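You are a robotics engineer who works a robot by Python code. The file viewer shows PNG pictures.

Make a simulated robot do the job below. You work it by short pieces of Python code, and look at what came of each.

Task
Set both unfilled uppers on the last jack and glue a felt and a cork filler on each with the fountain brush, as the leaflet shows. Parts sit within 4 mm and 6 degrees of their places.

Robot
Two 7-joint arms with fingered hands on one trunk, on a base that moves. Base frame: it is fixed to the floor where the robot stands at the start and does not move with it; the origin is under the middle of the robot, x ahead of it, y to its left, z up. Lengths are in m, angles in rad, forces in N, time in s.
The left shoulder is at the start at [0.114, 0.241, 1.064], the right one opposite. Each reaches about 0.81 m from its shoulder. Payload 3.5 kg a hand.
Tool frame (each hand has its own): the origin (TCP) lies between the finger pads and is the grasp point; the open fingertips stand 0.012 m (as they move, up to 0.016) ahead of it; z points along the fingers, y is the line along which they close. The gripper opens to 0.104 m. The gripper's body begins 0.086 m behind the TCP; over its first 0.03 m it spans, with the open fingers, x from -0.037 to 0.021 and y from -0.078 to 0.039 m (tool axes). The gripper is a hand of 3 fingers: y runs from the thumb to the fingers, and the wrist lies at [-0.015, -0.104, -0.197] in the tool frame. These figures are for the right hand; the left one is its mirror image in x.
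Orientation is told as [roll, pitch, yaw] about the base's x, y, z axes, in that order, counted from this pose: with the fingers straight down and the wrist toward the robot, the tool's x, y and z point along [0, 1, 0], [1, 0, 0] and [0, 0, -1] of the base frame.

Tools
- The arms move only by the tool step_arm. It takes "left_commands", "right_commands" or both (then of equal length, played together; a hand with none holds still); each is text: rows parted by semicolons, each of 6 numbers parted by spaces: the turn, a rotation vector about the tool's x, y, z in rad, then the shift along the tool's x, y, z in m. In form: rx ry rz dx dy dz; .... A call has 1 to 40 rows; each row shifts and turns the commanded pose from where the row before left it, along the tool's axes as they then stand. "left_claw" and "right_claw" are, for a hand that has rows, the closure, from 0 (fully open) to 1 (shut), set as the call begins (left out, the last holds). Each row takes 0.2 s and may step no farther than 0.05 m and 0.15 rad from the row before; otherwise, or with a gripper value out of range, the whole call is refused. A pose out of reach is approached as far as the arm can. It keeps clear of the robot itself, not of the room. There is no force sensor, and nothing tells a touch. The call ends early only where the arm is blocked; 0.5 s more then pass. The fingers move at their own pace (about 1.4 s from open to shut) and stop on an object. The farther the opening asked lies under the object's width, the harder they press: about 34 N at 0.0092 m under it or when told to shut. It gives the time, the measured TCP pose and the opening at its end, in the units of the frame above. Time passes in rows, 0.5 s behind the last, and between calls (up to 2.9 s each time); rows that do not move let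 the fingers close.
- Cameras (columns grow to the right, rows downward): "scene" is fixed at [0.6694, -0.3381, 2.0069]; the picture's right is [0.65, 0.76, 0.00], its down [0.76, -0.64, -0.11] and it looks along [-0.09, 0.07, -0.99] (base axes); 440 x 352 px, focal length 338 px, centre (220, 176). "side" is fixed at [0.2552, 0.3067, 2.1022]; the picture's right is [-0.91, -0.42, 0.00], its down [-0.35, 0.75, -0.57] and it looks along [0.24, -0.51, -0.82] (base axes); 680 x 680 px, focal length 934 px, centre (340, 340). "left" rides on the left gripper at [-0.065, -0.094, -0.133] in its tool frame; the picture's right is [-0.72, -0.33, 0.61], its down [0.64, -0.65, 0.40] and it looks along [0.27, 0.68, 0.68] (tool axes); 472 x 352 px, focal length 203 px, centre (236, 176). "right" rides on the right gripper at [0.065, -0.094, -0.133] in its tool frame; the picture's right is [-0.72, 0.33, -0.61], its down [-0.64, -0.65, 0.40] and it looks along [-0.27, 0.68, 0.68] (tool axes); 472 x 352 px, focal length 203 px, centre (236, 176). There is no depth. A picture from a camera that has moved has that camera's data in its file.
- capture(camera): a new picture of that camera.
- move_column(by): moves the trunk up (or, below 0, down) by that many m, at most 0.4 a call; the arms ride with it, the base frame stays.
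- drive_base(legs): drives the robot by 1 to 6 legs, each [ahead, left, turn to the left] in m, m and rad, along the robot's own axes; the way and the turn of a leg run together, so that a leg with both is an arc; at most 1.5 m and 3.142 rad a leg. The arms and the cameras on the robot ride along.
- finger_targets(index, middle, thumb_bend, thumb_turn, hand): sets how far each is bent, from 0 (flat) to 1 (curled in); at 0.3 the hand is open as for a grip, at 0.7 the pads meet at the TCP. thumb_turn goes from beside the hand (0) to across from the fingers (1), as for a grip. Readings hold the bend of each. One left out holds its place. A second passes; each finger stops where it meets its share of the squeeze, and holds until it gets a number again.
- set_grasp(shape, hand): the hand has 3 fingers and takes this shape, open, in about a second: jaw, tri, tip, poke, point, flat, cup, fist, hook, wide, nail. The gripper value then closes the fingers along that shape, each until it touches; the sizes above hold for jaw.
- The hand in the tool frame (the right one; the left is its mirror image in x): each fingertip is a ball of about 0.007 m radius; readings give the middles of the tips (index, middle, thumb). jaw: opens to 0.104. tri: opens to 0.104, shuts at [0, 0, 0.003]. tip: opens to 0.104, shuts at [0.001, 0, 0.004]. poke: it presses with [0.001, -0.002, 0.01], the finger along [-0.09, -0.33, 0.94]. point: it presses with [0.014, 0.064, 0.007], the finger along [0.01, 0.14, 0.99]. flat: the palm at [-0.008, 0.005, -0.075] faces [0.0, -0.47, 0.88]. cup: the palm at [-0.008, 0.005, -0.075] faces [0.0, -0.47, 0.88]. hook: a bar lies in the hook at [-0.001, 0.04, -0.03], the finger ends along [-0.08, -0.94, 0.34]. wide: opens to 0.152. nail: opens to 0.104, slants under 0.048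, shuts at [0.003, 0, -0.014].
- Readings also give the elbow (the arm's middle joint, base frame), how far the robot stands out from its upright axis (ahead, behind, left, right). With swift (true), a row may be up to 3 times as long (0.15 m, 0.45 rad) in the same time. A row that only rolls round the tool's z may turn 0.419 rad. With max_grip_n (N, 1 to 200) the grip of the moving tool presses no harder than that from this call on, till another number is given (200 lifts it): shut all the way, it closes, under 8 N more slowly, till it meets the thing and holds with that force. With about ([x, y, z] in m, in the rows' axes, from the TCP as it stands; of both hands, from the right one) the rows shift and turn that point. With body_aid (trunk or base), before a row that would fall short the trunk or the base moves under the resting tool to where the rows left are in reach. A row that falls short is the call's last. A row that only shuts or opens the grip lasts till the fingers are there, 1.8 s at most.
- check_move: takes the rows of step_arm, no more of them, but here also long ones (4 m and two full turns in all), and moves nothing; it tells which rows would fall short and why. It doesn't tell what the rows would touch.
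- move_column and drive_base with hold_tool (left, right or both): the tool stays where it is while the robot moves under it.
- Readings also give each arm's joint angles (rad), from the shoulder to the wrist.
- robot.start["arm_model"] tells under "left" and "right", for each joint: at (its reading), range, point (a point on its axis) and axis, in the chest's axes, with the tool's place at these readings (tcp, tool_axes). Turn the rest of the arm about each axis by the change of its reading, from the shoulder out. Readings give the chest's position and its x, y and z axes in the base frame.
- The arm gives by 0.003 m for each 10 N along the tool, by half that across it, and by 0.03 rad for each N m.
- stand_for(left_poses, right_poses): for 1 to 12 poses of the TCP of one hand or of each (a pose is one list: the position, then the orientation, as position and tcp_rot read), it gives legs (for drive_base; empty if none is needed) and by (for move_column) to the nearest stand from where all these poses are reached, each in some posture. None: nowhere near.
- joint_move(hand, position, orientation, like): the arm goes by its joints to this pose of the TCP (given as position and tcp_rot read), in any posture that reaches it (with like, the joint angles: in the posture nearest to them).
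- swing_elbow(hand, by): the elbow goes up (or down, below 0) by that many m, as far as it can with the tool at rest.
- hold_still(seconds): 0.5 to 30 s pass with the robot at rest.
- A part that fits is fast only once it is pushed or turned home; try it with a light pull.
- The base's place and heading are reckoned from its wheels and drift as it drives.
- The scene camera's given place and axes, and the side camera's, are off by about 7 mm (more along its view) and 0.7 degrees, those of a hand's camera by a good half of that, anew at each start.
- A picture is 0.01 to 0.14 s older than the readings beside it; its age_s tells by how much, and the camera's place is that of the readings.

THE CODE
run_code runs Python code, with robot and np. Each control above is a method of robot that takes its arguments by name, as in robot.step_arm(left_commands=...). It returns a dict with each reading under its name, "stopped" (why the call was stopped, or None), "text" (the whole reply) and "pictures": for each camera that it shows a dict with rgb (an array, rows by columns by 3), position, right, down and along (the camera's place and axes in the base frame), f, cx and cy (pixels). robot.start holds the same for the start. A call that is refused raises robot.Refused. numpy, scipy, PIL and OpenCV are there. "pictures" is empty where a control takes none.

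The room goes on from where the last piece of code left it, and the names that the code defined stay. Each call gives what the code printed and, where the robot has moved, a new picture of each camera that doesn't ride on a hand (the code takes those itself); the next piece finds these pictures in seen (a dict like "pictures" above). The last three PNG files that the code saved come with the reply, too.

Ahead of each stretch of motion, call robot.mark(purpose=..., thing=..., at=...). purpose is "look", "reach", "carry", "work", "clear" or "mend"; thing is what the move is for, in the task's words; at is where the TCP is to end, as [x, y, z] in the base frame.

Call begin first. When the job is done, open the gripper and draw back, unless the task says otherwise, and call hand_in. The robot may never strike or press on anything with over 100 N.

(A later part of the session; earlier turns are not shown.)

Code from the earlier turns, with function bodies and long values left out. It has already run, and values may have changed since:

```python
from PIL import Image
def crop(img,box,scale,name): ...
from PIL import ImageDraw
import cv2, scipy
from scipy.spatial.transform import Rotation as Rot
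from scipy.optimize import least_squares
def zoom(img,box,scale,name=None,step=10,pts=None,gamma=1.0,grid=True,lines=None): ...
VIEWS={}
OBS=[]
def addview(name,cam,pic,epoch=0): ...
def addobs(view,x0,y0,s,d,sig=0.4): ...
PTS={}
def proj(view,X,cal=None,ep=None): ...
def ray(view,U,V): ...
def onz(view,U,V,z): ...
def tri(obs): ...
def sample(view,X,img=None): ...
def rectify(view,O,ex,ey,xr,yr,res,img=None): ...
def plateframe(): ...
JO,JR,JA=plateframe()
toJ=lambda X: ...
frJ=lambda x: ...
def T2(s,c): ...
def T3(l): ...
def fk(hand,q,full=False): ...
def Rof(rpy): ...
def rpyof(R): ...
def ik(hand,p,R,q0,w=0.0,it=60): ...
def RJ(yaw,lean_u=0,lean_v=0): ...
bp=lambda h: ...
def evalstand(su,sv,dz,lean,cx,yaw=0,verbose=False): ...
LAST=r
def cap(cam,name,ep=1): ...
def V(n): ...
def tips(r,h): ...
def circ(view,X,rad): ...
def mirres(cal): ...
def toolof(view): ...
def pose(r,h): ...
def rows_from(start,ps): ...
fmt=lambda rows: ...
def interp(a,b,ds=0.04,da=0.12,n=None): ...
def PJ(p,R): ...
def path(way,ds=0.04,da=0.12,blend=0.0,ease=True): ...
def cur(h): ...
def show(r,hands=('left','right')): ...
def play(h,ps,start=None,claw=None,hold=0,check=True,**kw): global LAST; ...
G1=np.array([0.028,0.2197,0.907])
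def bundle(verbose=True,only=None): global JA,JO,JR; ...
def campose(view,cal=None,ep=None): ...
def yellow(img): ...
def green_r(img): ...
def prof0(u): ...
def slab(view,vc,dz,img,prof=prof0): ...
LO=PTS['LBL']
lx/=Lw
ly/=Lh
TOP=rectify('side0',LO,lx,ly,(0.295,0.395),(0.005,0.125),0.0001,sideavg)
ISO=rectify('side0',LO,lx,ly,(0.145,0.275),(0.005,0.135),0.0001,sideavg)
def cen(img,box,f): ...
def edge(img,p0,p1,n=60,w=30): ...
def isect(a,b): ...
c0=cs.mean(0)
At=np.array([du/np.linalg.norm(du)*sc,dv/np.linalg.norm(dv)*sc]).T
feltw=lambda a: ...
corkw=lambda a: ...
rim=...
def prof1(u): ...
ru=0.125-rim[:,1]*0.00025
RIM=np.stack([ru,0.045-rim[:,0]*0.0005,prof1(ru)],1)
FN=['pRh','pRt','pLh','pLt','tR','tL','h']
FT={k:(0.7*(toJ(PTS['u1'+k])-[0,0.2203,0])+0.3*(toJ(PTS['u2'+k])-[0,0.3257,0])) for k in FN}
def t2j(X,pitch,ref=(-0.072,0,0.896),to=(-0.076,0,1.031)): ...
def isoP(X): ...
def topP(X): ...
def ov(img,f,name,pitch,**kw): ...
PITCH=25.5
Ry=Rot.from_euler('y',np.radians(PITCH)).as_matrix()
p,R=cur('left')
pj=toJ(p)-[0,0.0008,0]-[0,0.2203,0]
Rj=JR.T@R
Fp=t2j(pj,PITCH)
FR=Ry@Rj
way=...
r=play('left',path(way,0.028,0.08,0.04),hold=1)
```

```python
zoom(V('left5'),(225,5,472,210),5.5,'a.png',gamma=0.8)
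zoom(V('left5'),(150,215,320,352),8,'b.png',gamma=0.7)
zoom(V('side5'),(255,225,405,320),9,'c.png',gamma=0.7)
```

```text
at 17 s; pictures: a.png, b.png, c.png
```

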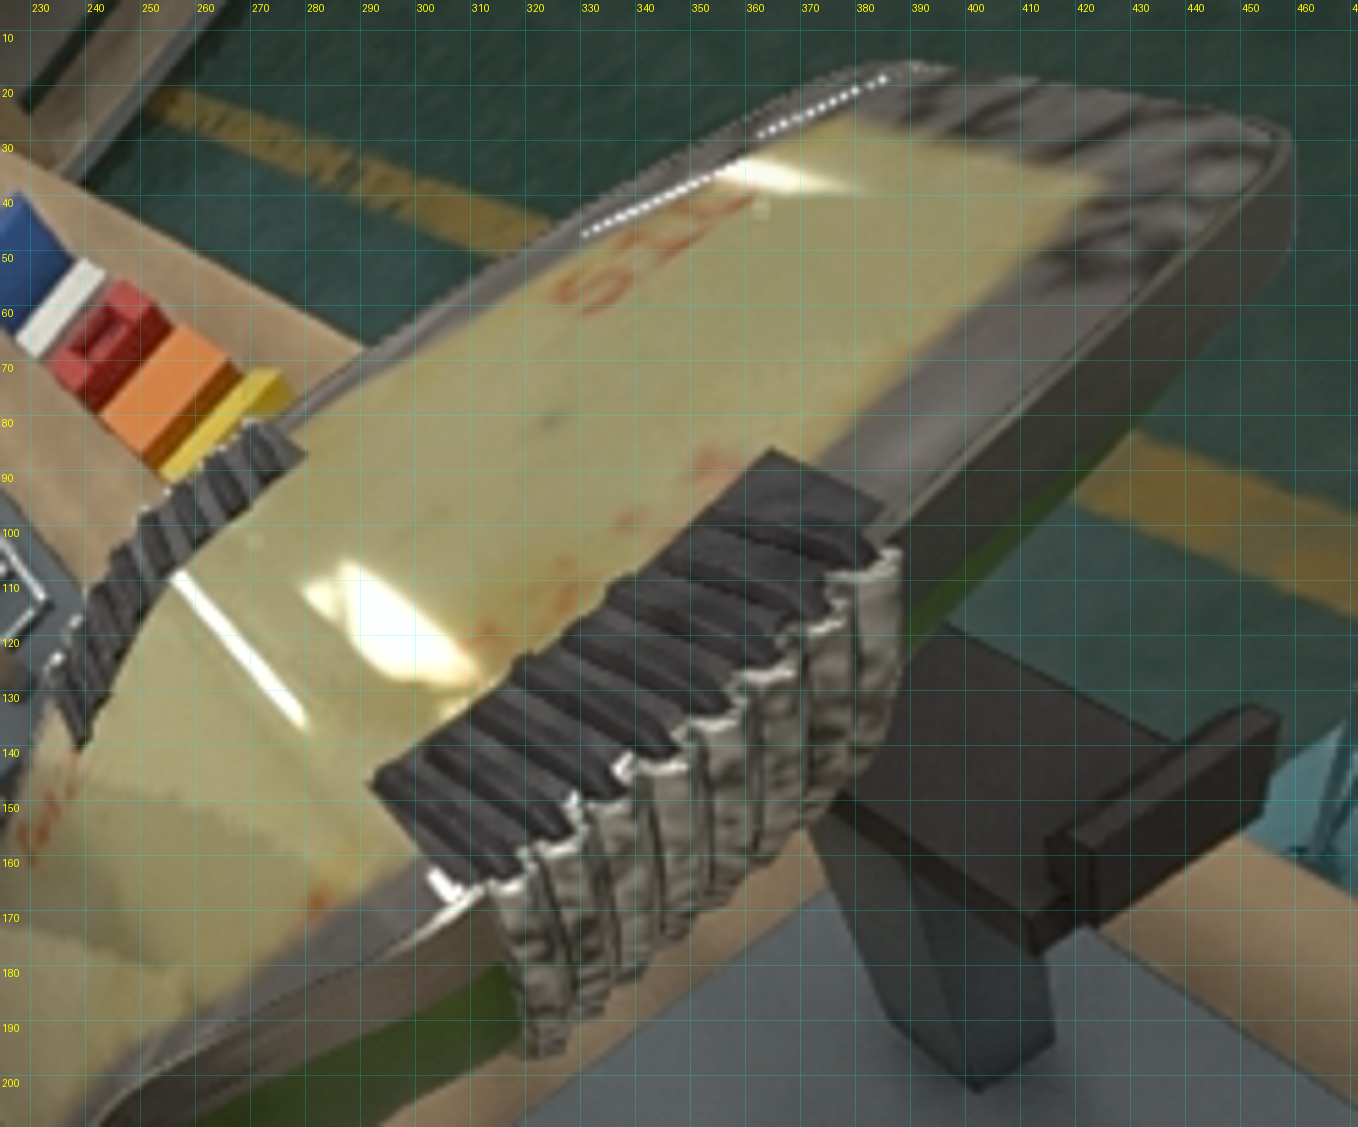

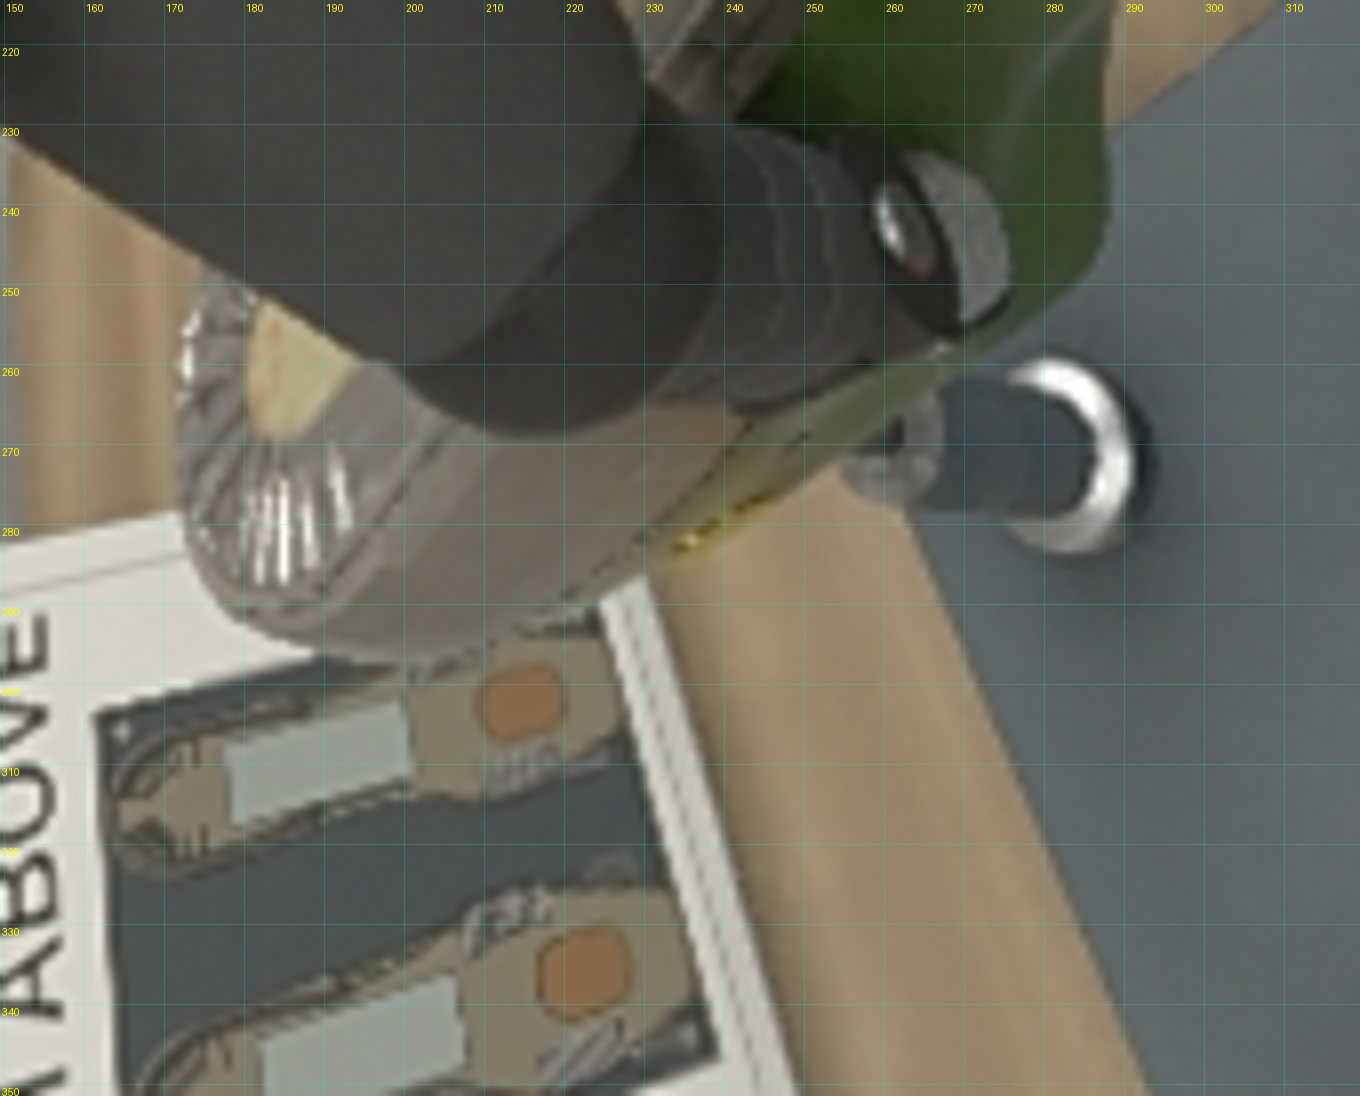

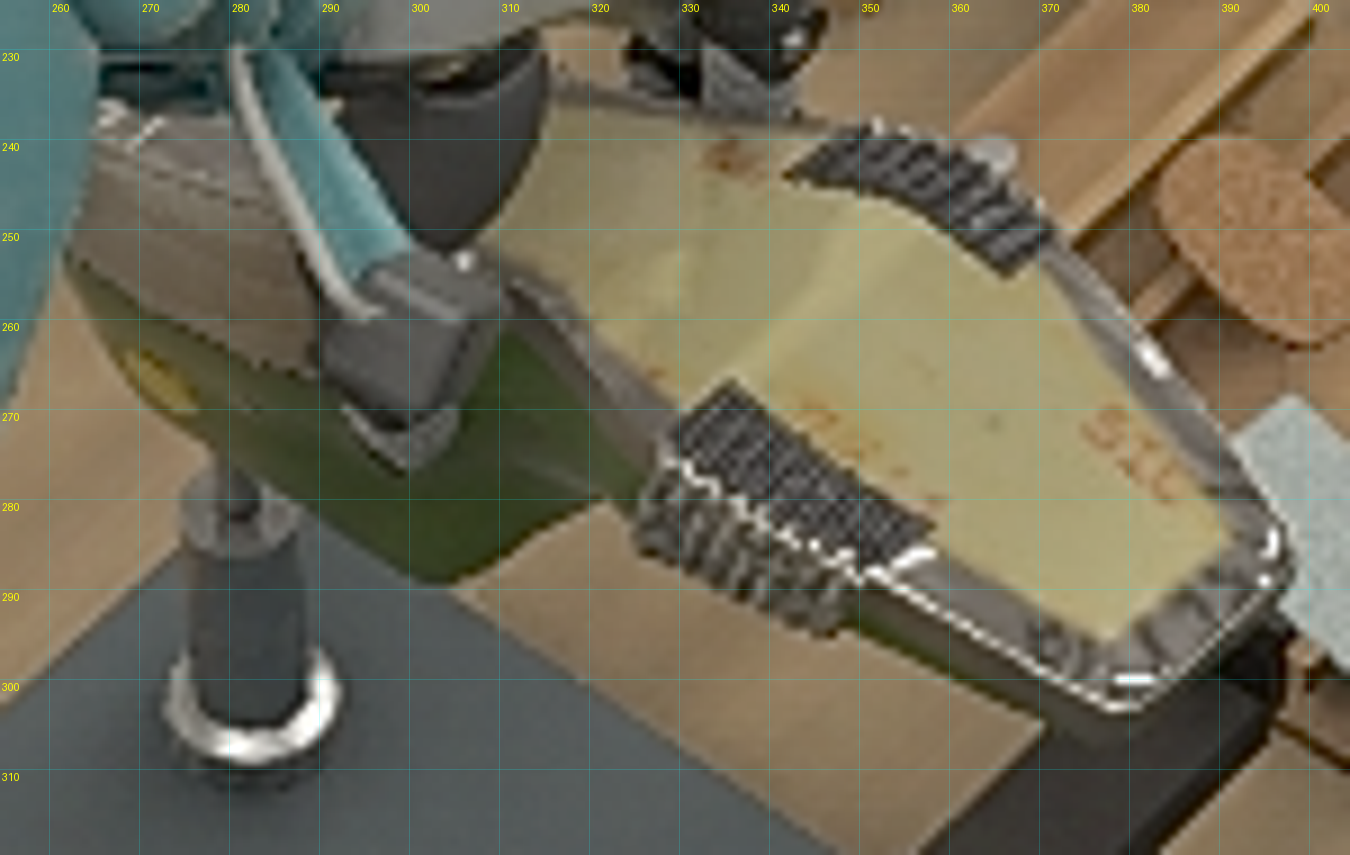

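```python
def onray(view,uv,X):
    p,d=ray(view,*uv); return p+d*((X-p)@d)
MOD={}
for k in FN:
    o=[o for o in OBS if o[0]=='left3' and o[1]=='u1'+k][0]
    X=PTS['u1'+k]; Xr=onray('left3',o[2:4],X); 
    MOD[k]=(t2j(toJ(Xr)-[0,0.2203,0],PITCH), t2j(toJ(X)-[0,0.2203,0],PITCH))
HOLE=np.array([0.0897,0,0.925])
def Z(x0,y0,s,d): return {k:np.array([X/s+x0,Y/s+y0]) for k,(X,Y) in d.items()}
def fitupper(obs,fixed,v0,dz0=0.04,sig={}):
    "obs: view->{name:uv}; fixed: view->[(X,uv)].  returns R,t (J frame; X=R(x-HOLE)+t)"
    hv=[v for v in obs if VIEWS[v]['cam'] in('left','right')]
    def res(x):
        R=Rot.from_rotvec(x[3:6]).as_matrix(); r=[]
        for v in obs:
            if v in hv: VIEWS[v]['n']=x[6+6*hv.index(v):][:6]; r.append(VIEWS[v]['n']/np.array([.0012]*3+[.002]*3))
            for k,uv in obs[v].items():
                m=MOD[k][0 if VIEWS[v]['cam']=='left' else 1]
                r.append((proj(v,frJ(R@(m-HOLE)+x[:3]))-uv)/(1.0 if k=='h' else 0.5))
            for X,uv in fixed.get(v,[]): r.append((proj(v,X)-uv)/0.4)
        return np.concatenate(r)
    s=least_squares(res,np.r_[HOLE+[0,v0,dz0],np.zeros(3+6*len(hv))],x_scale=0.001); res(s.x)
    sd=np.sqrt(np.diag(np.linalg.inv(s.jac.T@s.jac)))
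    print('hole',np.round(s.x[:3],4),'rot deg',np.round(np.degrees(s.x[3:6]),2),'sd',np.round(sd[:3]*1000,1),np.round(np.degrees(sd[3:6]),2),'noise',np.round(s.x[6:9]@JR*1000,1) if hv else '','rms',np.sqrt(np.mean(s.fun**2)).round(2))
    return Rot.from_rotvec(s.x[3:6]).as_matrix(),s.x[:3]
oL=Z(225,5,5.5,dict(pRh=(80,750),pRt=(308,455),pLh=(369,786),pLt=(772,447),tR=(842,118),tL=(1108,185))); oL.update(Z(150,215,8,dict(h=(256,415))))
oS=Z(255,225,9,dict(pRh=(782,178),pRt=(1005,279),pLh=(731,378),pLt=(938,524),tR=(1232,533),tL=(1108,642)))
fx={'left5':[(PTS['shR'],np.array([150+889/8,215+440/8]))]}
fitupper({'left5':oL},fx,-0.0575); fitupper({'side5':oS},{},-0.0575)
Ru,tu=fitupper({'left5':oL,'side5':oS},fx,-0.0575)
print(toJ(PTS['pinR']),toJ(PTS['shR']))
Image.fromarray(rectify('left5',LO,lx,ly,(0.295,0.395),(0.005,0.125),0.0001)).save('a.png')
# cone silhouette, if it lies 10 mm left of the centre plane
def onplane(view,uv,R,t,vv):
    p,d=ray(view,*uv); p=(toJ(p)-t)@R+HOLE; d=(d@JR)@R; return p+d*(vv-p[1])/d[1]
for vv in(0.006,0.01,0.014):
    print(vv,'side',[np.round(onplane('side5',(255+X/9,225+Y/9),Ru,tu,vv)[[0,2]],4).tolist() for X,Y in((130,392),(215,452),(300,512),(400,575),(450,585))])
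    print(vv,'left',[np.round(onplane('left5',(150+X/8,215+Y/8),Ru,tu,vv)[[0,2]],4).tolist() for X,Y in((645,575),(835,465),(940,385),(1060,305),(1105,245))])
```

```text
hole [ 0.0816 -0.0597  0.9613] rot deg [ 1.07  5.96 -1.58] sd [0.8 1.  1.2] [0.4  0.22 0.2 ] noise [ 0.  -1.   0.4] rms 0.74
hole [ 0.0977 -0.0686  0.9448] rot deg [0.64 3.75 0.04] sd [7.3 8.3 9.6] [1.44 1.28 0.7 ] noise  rms 0.24
hole [ 0.0826 -0.0591  0.9602] rot deg [ 0.94  5.95 -1.53] sd [0.7 1.  1.1] [0.38 0.21 0.18] noise [ 1.1 -0.3 -1. ] rms 0.9
[ 0.08983785 -0.05743254  0.95516483] [ 0.08996889 -0.05694409  0.92497216]
0.006 side [[0.1197, 0.9116], [0.0991, 0.9097], [0.0788, 0.9079], [0.0548, 0.9079], [0.0421, 0.914]]
0.006 left [[0.1385, 0.9132], [0.1028, 0.9036], [0.0789, 0.9043], [0.0562, 0.9017], [0.0418, 0.909]]
0.01 side [[0.1147, 0.9183], [0.0942, 0.9164], [0.0739, 0.9146], [0.0501, 0.9146], [0.0375, 0.9206]]
0.01 left [[0.1293, 0.9227], [0.0952, 0.9135], [0.0724, 0.9141], [0.0508, 0.9117], [0.0371, 0.9187]]
0.014 side [[0.1096, 0.9249], [0.0892, 0.923], [0.0691, 0.9212], [0.0454, 0.9212], [0.0329, 0.9272]]
0.014 left [[0.12, 0.9321], [0.0877, 0.9234], [0.066, 0.924], [0.0454, 0.9217], [0.0324, 0.9283]]
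at 17 s; pictures: a.png
```

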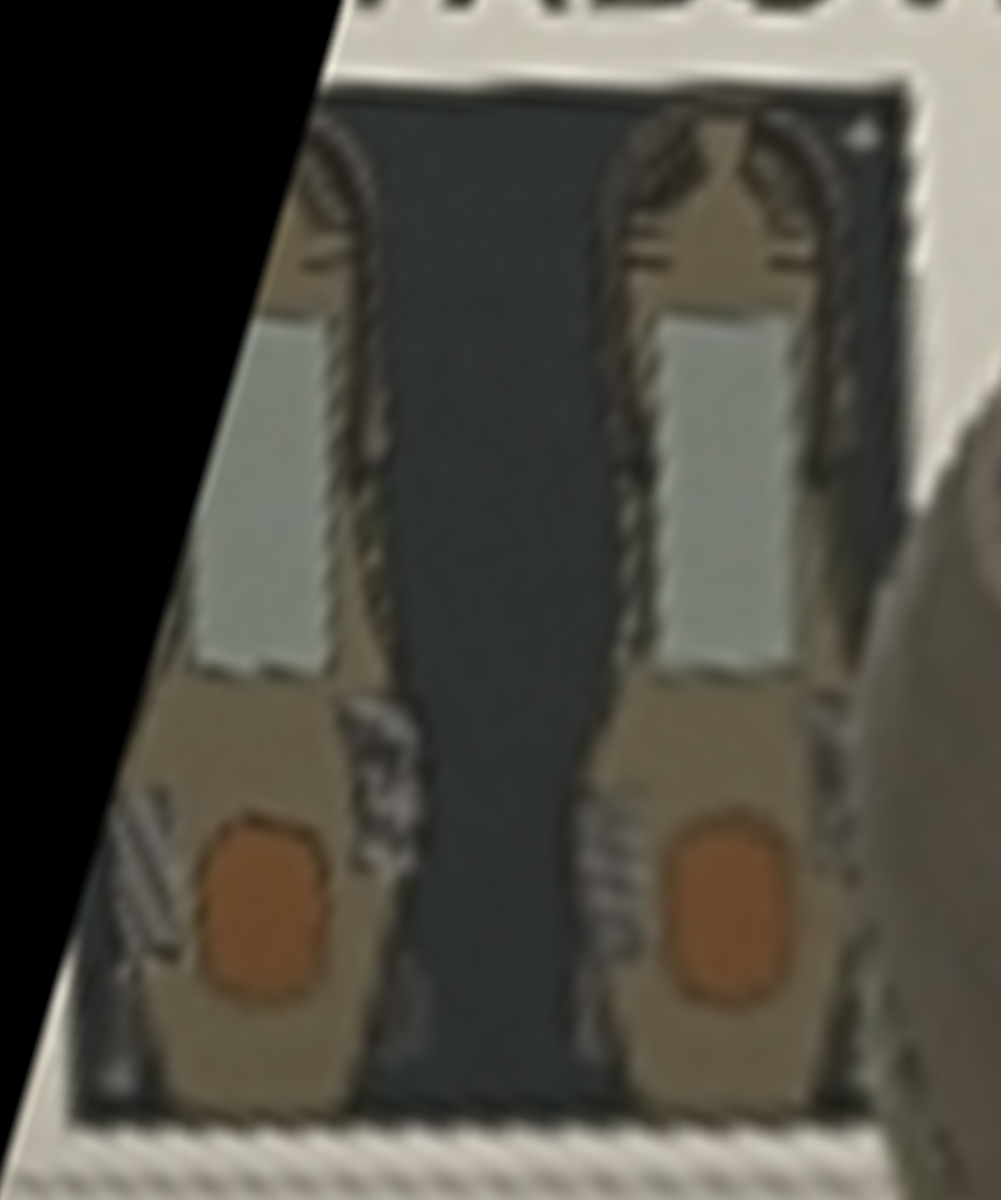

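```python
cap('left','left5b')
def track(v0,v1,obs,w=9):
    g0=cv2.cvtColor(V(v0),cv2.COLOR_RGB2GRAY); g1=cv2.cvtColor(V(v1),cv2.COLOR_RGB2GRAY)
    ks=list(obs); p0=np.float32([obs[k]-0.5 for k in ks]).reshape(-1,1,2)
    p1,st,er=cv2.calcOpticalFlowPyrLK(g0,g1,p0,None,winSize=(2*w+1,2*w+1),maxLevel=2)
    return {k:p1[i,0].astype(float)+0.5 for i,k in enumerate(ks)}
o2=track('left5','left5b',oL); mv={k:np.round(o2[k]-oL[k],2).tolist() for k in oL}; print(mv)
def corrected(h,Ru,tu,target):
    p,R=cur(h); pj=toJ(p); Rj=JR.T@R
    return PJ(Ru.T@(pj-tu)+target,Ru.T@Rj)
if max(np.abs(list(mv.values())).max(),0)<0.7:
    tg=corrected('left',Ru,tu,np.array([0.0899,-0.0572,0.9625])); print(toJ(tg[0]))
    r=play('left',interp(cur('left'),tg,n=3),hold=1)
    cap('left','left6'); cap('side','side6')
    o6=track('left5','left6',oL); print({k:np.round(o6[k]-oL[k],2).tolist() for k in oL})
    zoom(V('left6'),(150,0,472,352),4,'a.png',gamma=0.7,pts=[o6[k]-0.5 for k in o6]+[proj('left6',PTS['shR'])-0.5])
    zoom(V('side6'),(255,225,405,320),9,'b.png',gamma=0.7)
```

```text
{'pRh': [0.14, 0.14], 'pRt': [0.46, 0.02], 'pLh': [-0.38, -0.11], 'pLt': [-0.17, -0.41], 'tR': [-0.38, 0.37], 'tL': [-1.15, 0.34], 'h': [0.03, -0.09]}
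at 17 s; pictures: none, as the robot has not moved
```

```python
cap('left','left5c')
for a in('left5','left5b','left5c'): print(VIEWS[a]['pic']['position'],VIEWS[a]['pic']['age_s'])
d1=np.abs(V('left5').astype(int)-V('left5b')).sum(-1); d2=np.abs(V('left5c').astype(int)-V('left5b')).sum(-1)
Image.fromarray(np.clip(np.vstack([d1,d2])*2,0,255).astype(np.uint8)).resize((944,1408)).save('a.png')
zoom(V('left5c'),(225,5,472,210),5.5,'b.png',gamma=0.8,pts=[oL[k]-0.5 for k in oL])
```

```text
[ 0.6221 -0.3728  1.1711] 0.029
[ 0.6221 -0.3728  1.1711] 0.029
[ 0.6221 -0.3728  1.1711] 0.029
at 17 s; pictures: a.png, b.png
```

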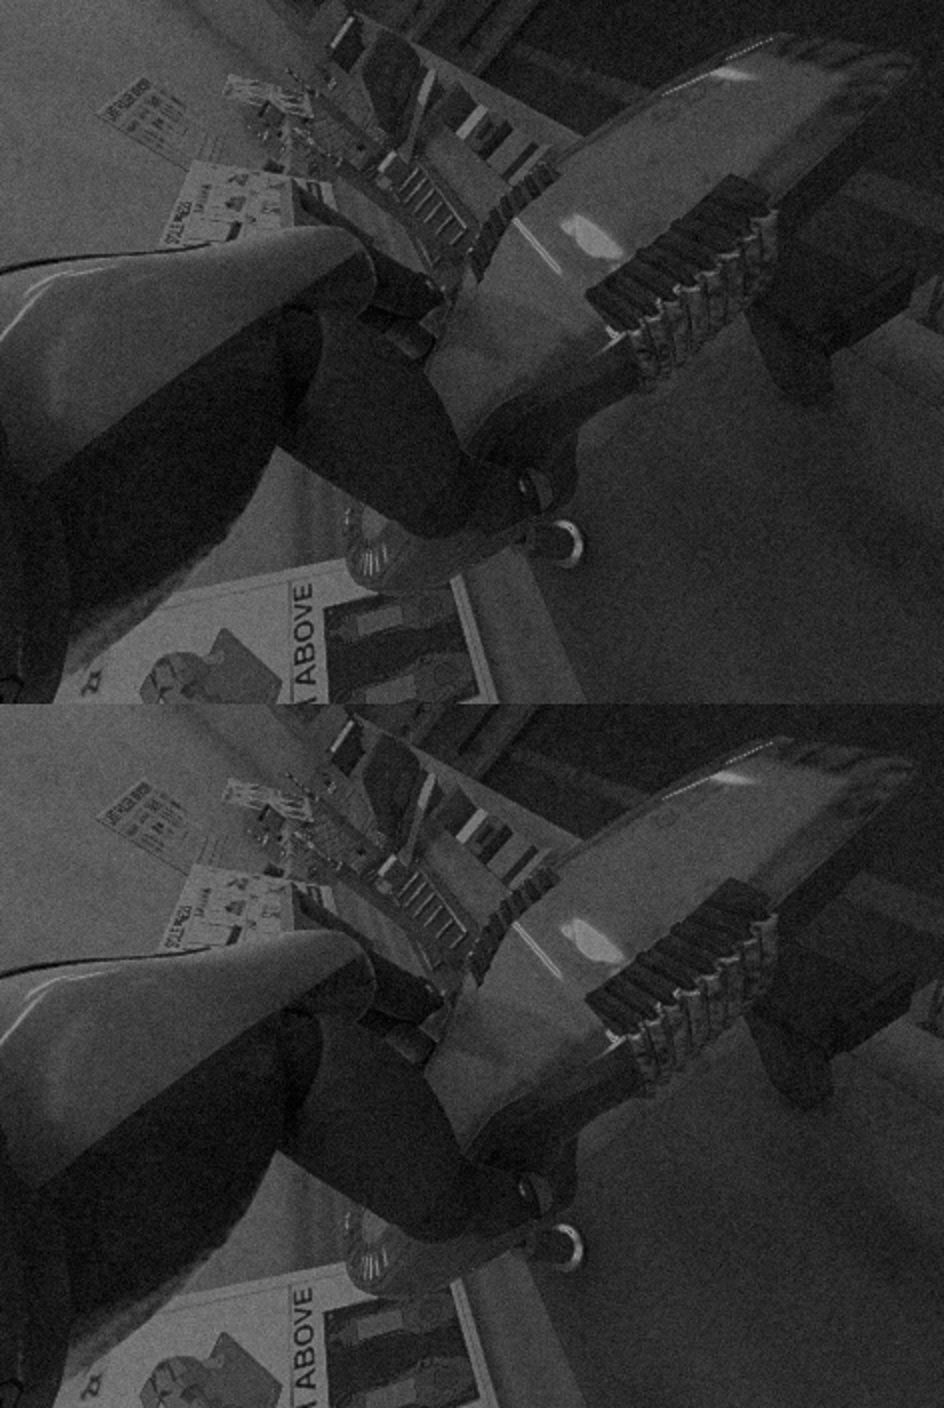

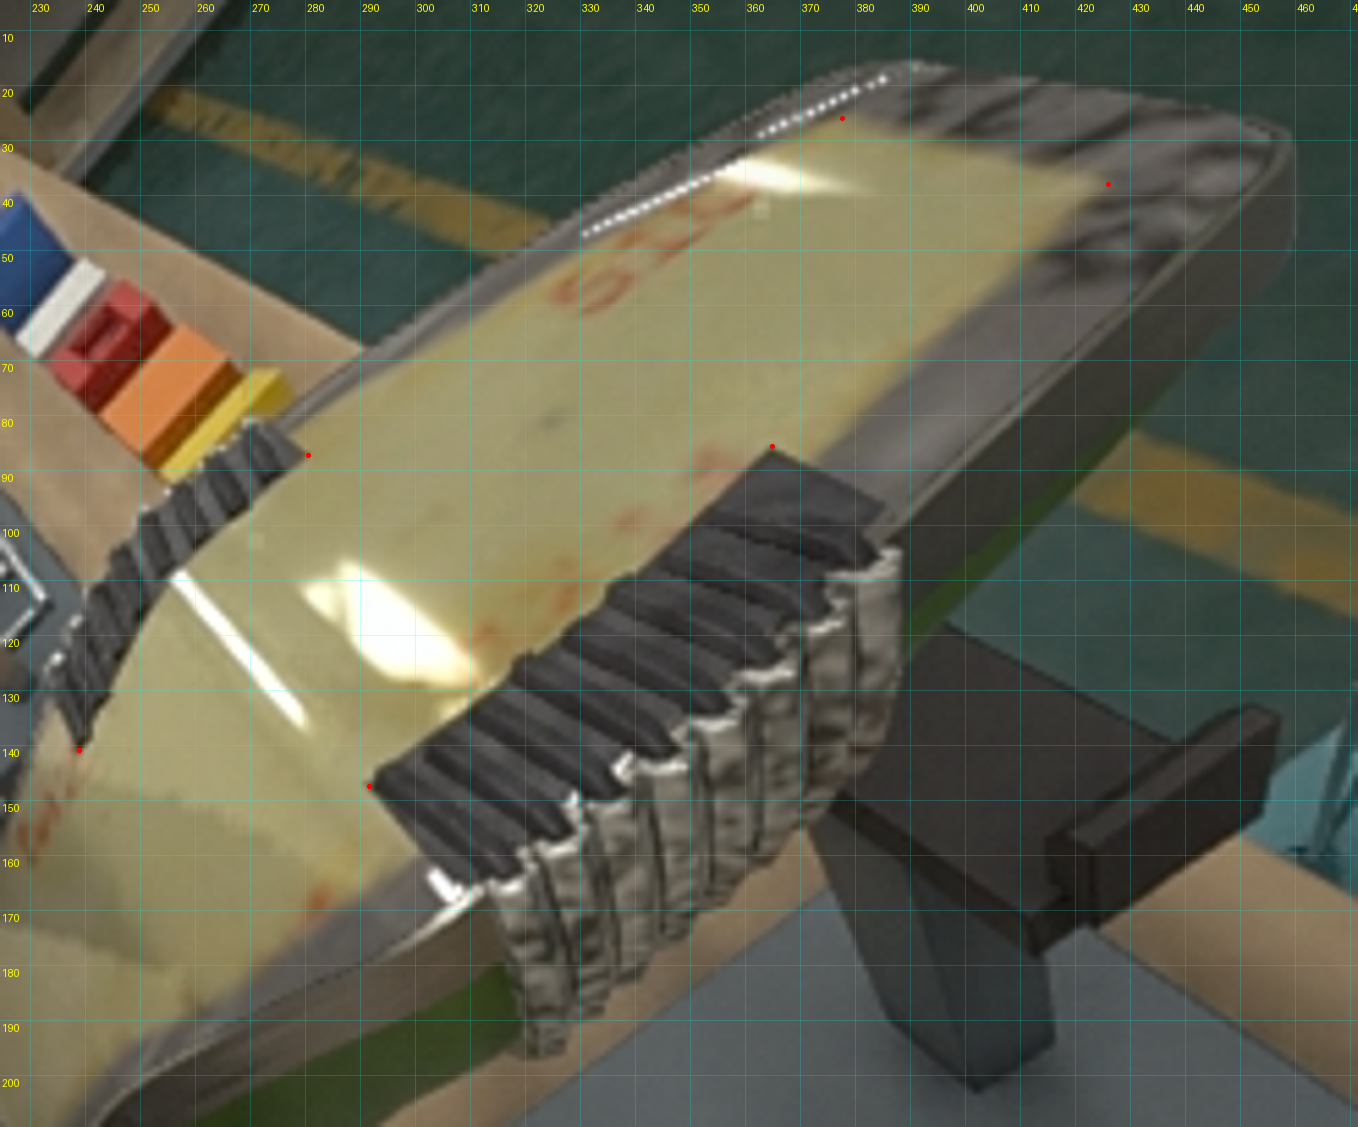

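```python
def track(v0,v1,obs,w=8,s=8):
    g0=V(v0).astype(np.float32); g1=V(v1).astype(np.float32); out={}
    for k,uv in obs.items():
        c=(float(uv[0]-.5),float(uv[1]-.5)); U=5
        def patch(g,n):
            a=np.arange(-n*U,n*U+1)/U; X,Y=np.meshgrid(c[0]+a,c[1]+a)
            return cv2.remap(g,X.astype(np.float32),Y.astype(np.float32),cv2.INTER_CUBIC,borderMode=cv2.BORDER_REPLICATE)
        m=cv2.matchTemplate(patch(g1,w+s),patch(g0,w),cv2.TM_CCOEFF_NORMED); _,mx,_,l=cv2.minMaxLoc(m)
        out[k]=uv+np.array(l)/U-s
    return out
tg=corrected('left',Ru,tu,np.array([0.0899,-0.0572,0.9625])); print(toJ(tg[0]))
r=play('left',interp(cur('left'),tg,n=3),hold=1)
cap('left','left6'); cap('side','side6')
o6=track('left5','left6',oL); print({k:np.round(o6[k]-oL[k],2).tolist() for k in oL})
zoom(V('left6'),(150,0,472,352),4,'a.png',gamma=0.7,pts=[o6[k]-0.5 for k in o6]+[proj('left6',PTS['shR'])-0.5])
zoom(V('side6'),(255,225,405,320),9,'b.png',gamma=0.7)
zoom(V('left6'),(230,235,310,300),14,'c.png',gamma=0.7,pts=[proj('left6',PTS['shR'])-0.5])
```

```text
[ 0.01889442 -0.05797544  1.03498987]
stopped None t 17.8
left J [ 0.0174 -0.0559  1.0346] rpyJ [  7.5  -0.9 -88.4] open 0.0473 q [1.632, 0.419, -1.445, 1.66, 1.632, -1.012, -0.38] elbow [-0.115  0.302  1.201]
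[0.2041, -0.3379, -0.251] [0.2459, -0.349, 1.2176]
err J mm [-1.5  2.1 -0.4] deg [0.06 0.04 0.  ]
{'pRh': [-2.2, -0.2], 'pRt': [-4.4, -0.8], 'pLh': [-1.6, -4.2], 'pLt': [-5.6, -5.6], 'tR': [-8.0, -1.8], 'tL': [-2.2, 4.4], 'h': [1.4, 4.2]}
at 18 s; pictures: scene, side, a.png, b.png, c.png
```

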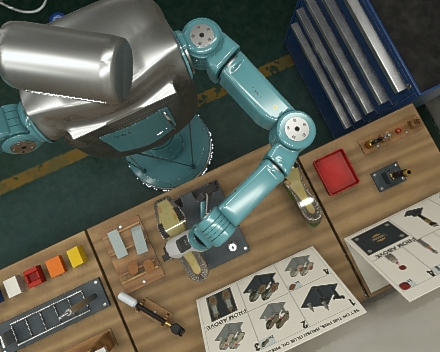

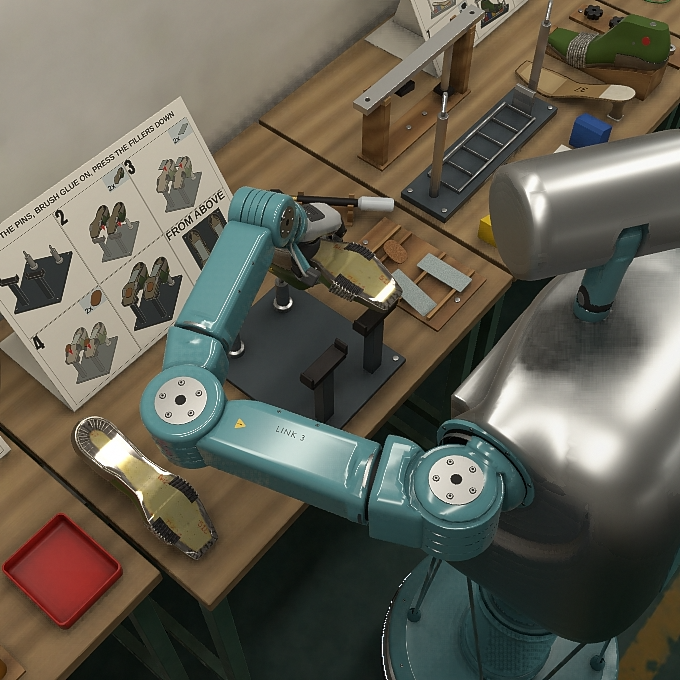

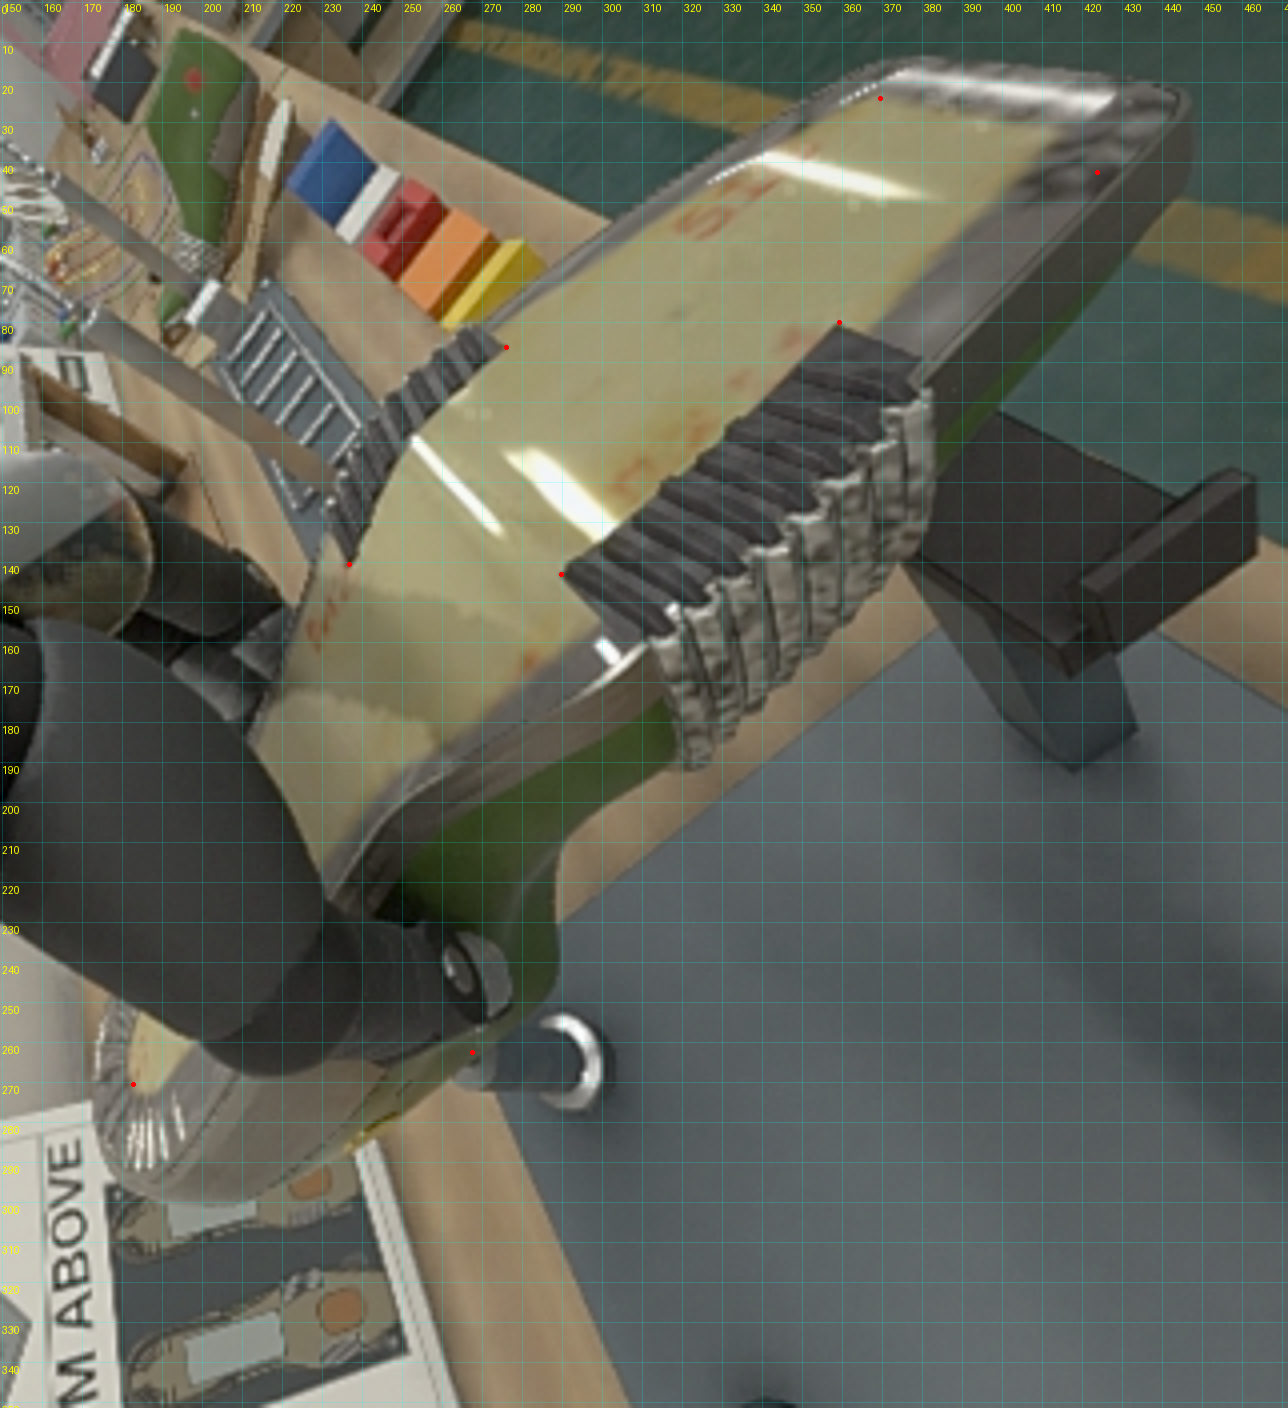

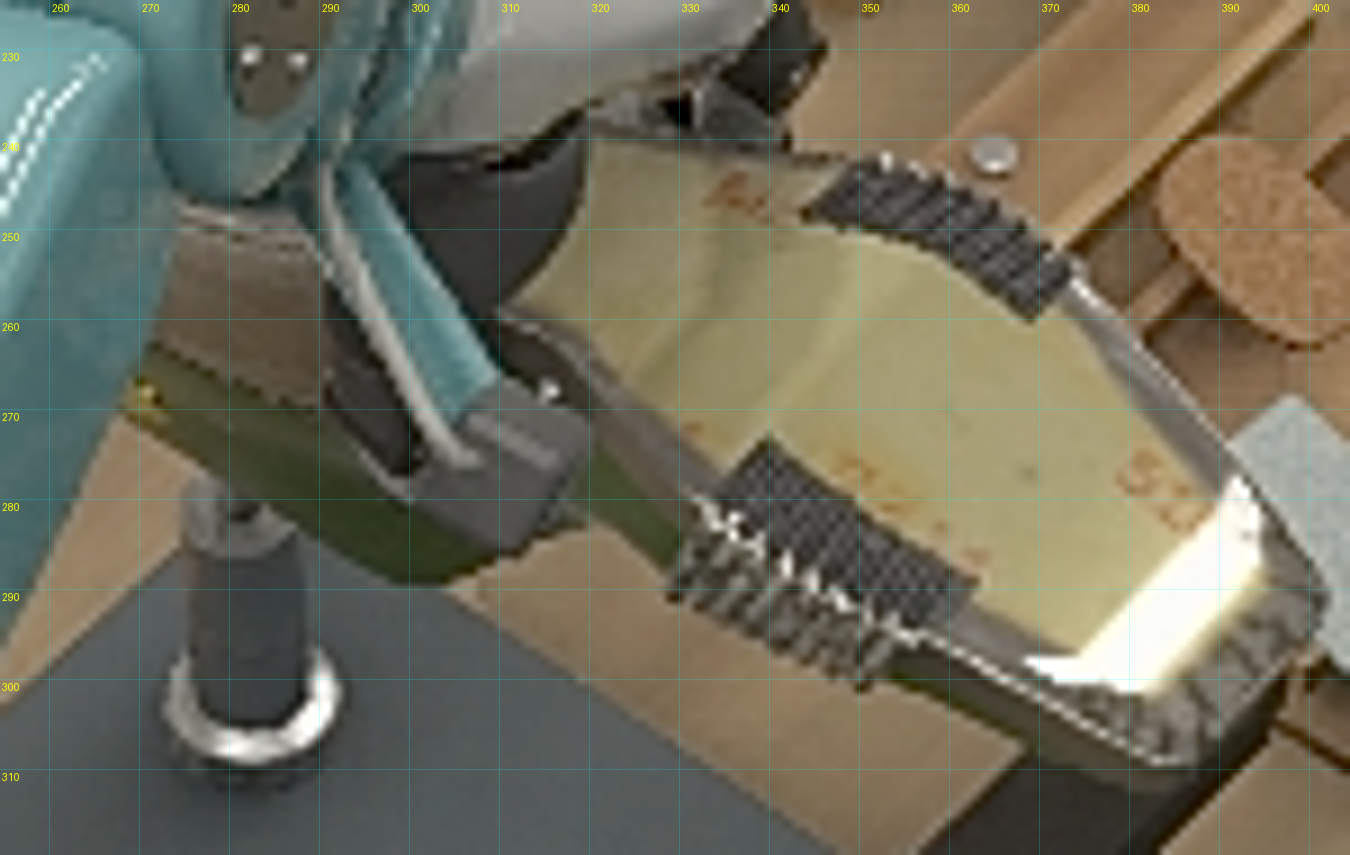

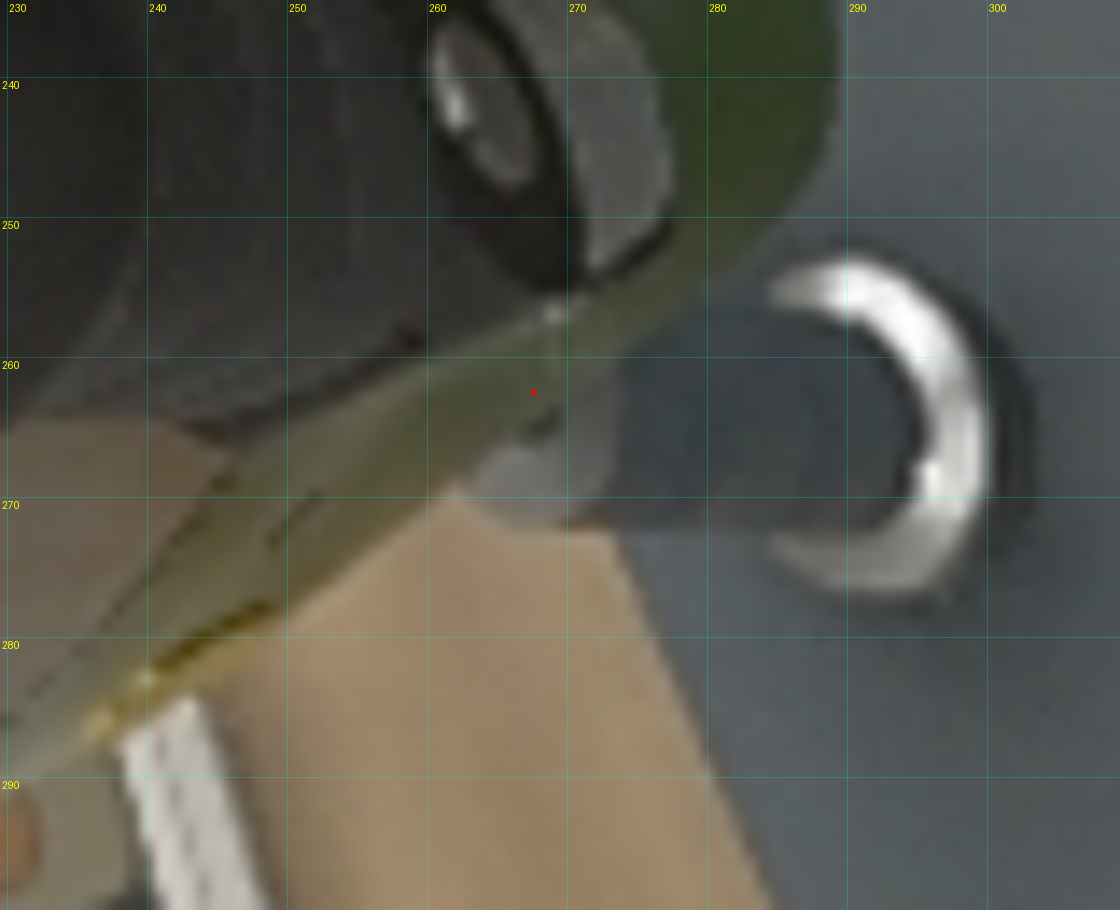

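```python
oL6=dict(o6); oL6.update(Z(150,0,4,dict(tR=(878,92),tL=(1068,128))))
oS6=Z(255,225,9,dict(pRh=(799,213),pRt=(1030,323),pLh=(768,435),pLt=(982,580)))
fx={'left6':[(PTS['shR'],np.array([230+524/14,235+417/14]))]}
fitupper({'left6':{k:v for k,v in oL6.items() if k not in('tR','tL')}},fx,-0.0575)
fitupper({'left6':oL6},fx,-0.0575)
Ru,tu=fitupper({'left6':oL6,'side6':oS6},fx,-0.0575)
print(LAST['left_fingertips'])
zoom(V('left6'),(225,5,472,210),5.5,'a.png',gamma=0.8,pts=[proj('left6',frJ(Ru@(MOD[k][0]-HOLE)+tu))-0.5 for k in FN])
zoom(V('left6'),(160,240,230,305),14,'b.png',gamma=0.8,pts=[proj('left6',frJ(Ru@(MOD['h'][0]-HOLE)+tu))-0.5,oL6['h']-0.5])
o=[o for o in OBS if o[0]=='left3' and o[1]=='u1h'][0]
zoom(V('left3'),(150,240,220,305),14,'c.png',gamma=0.8,pts=[np.array(o[2:4])-0.5])
```

```text
hole [ 0.0879 -0.0556  0.9611] rot deg [-0.46  0.73  2.49] sd [0.9 1.2 1.2] [0.54 0.33 0.29] noise [-1.2 -1.1 -0.3] rms 0.8
hole [ 0.0878 -0.055   0.9613] rot deg [-0.12  0.8   2.33] sd [0.8 1.  1.2] [0.4  0.22 0.2 ] noise [-1.2 -1.1 -0.3] rms 0.8
hole [ 0.0887 -0.0546  0.9609] rot deg [-0.22  0.81  2.37] sd [0.7 1.  1.1] [0.39 0.21 0.19] noise [-0.2 -0.8 -0.9] rms 0.84
[[-0.0047, 0.0369, 0.0037], [0.0107, 0.0353, 0.0047], [-0.001, -0.0314, 0.0031]]
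at 18 s; pictures: a.png, b.png, c.png
```

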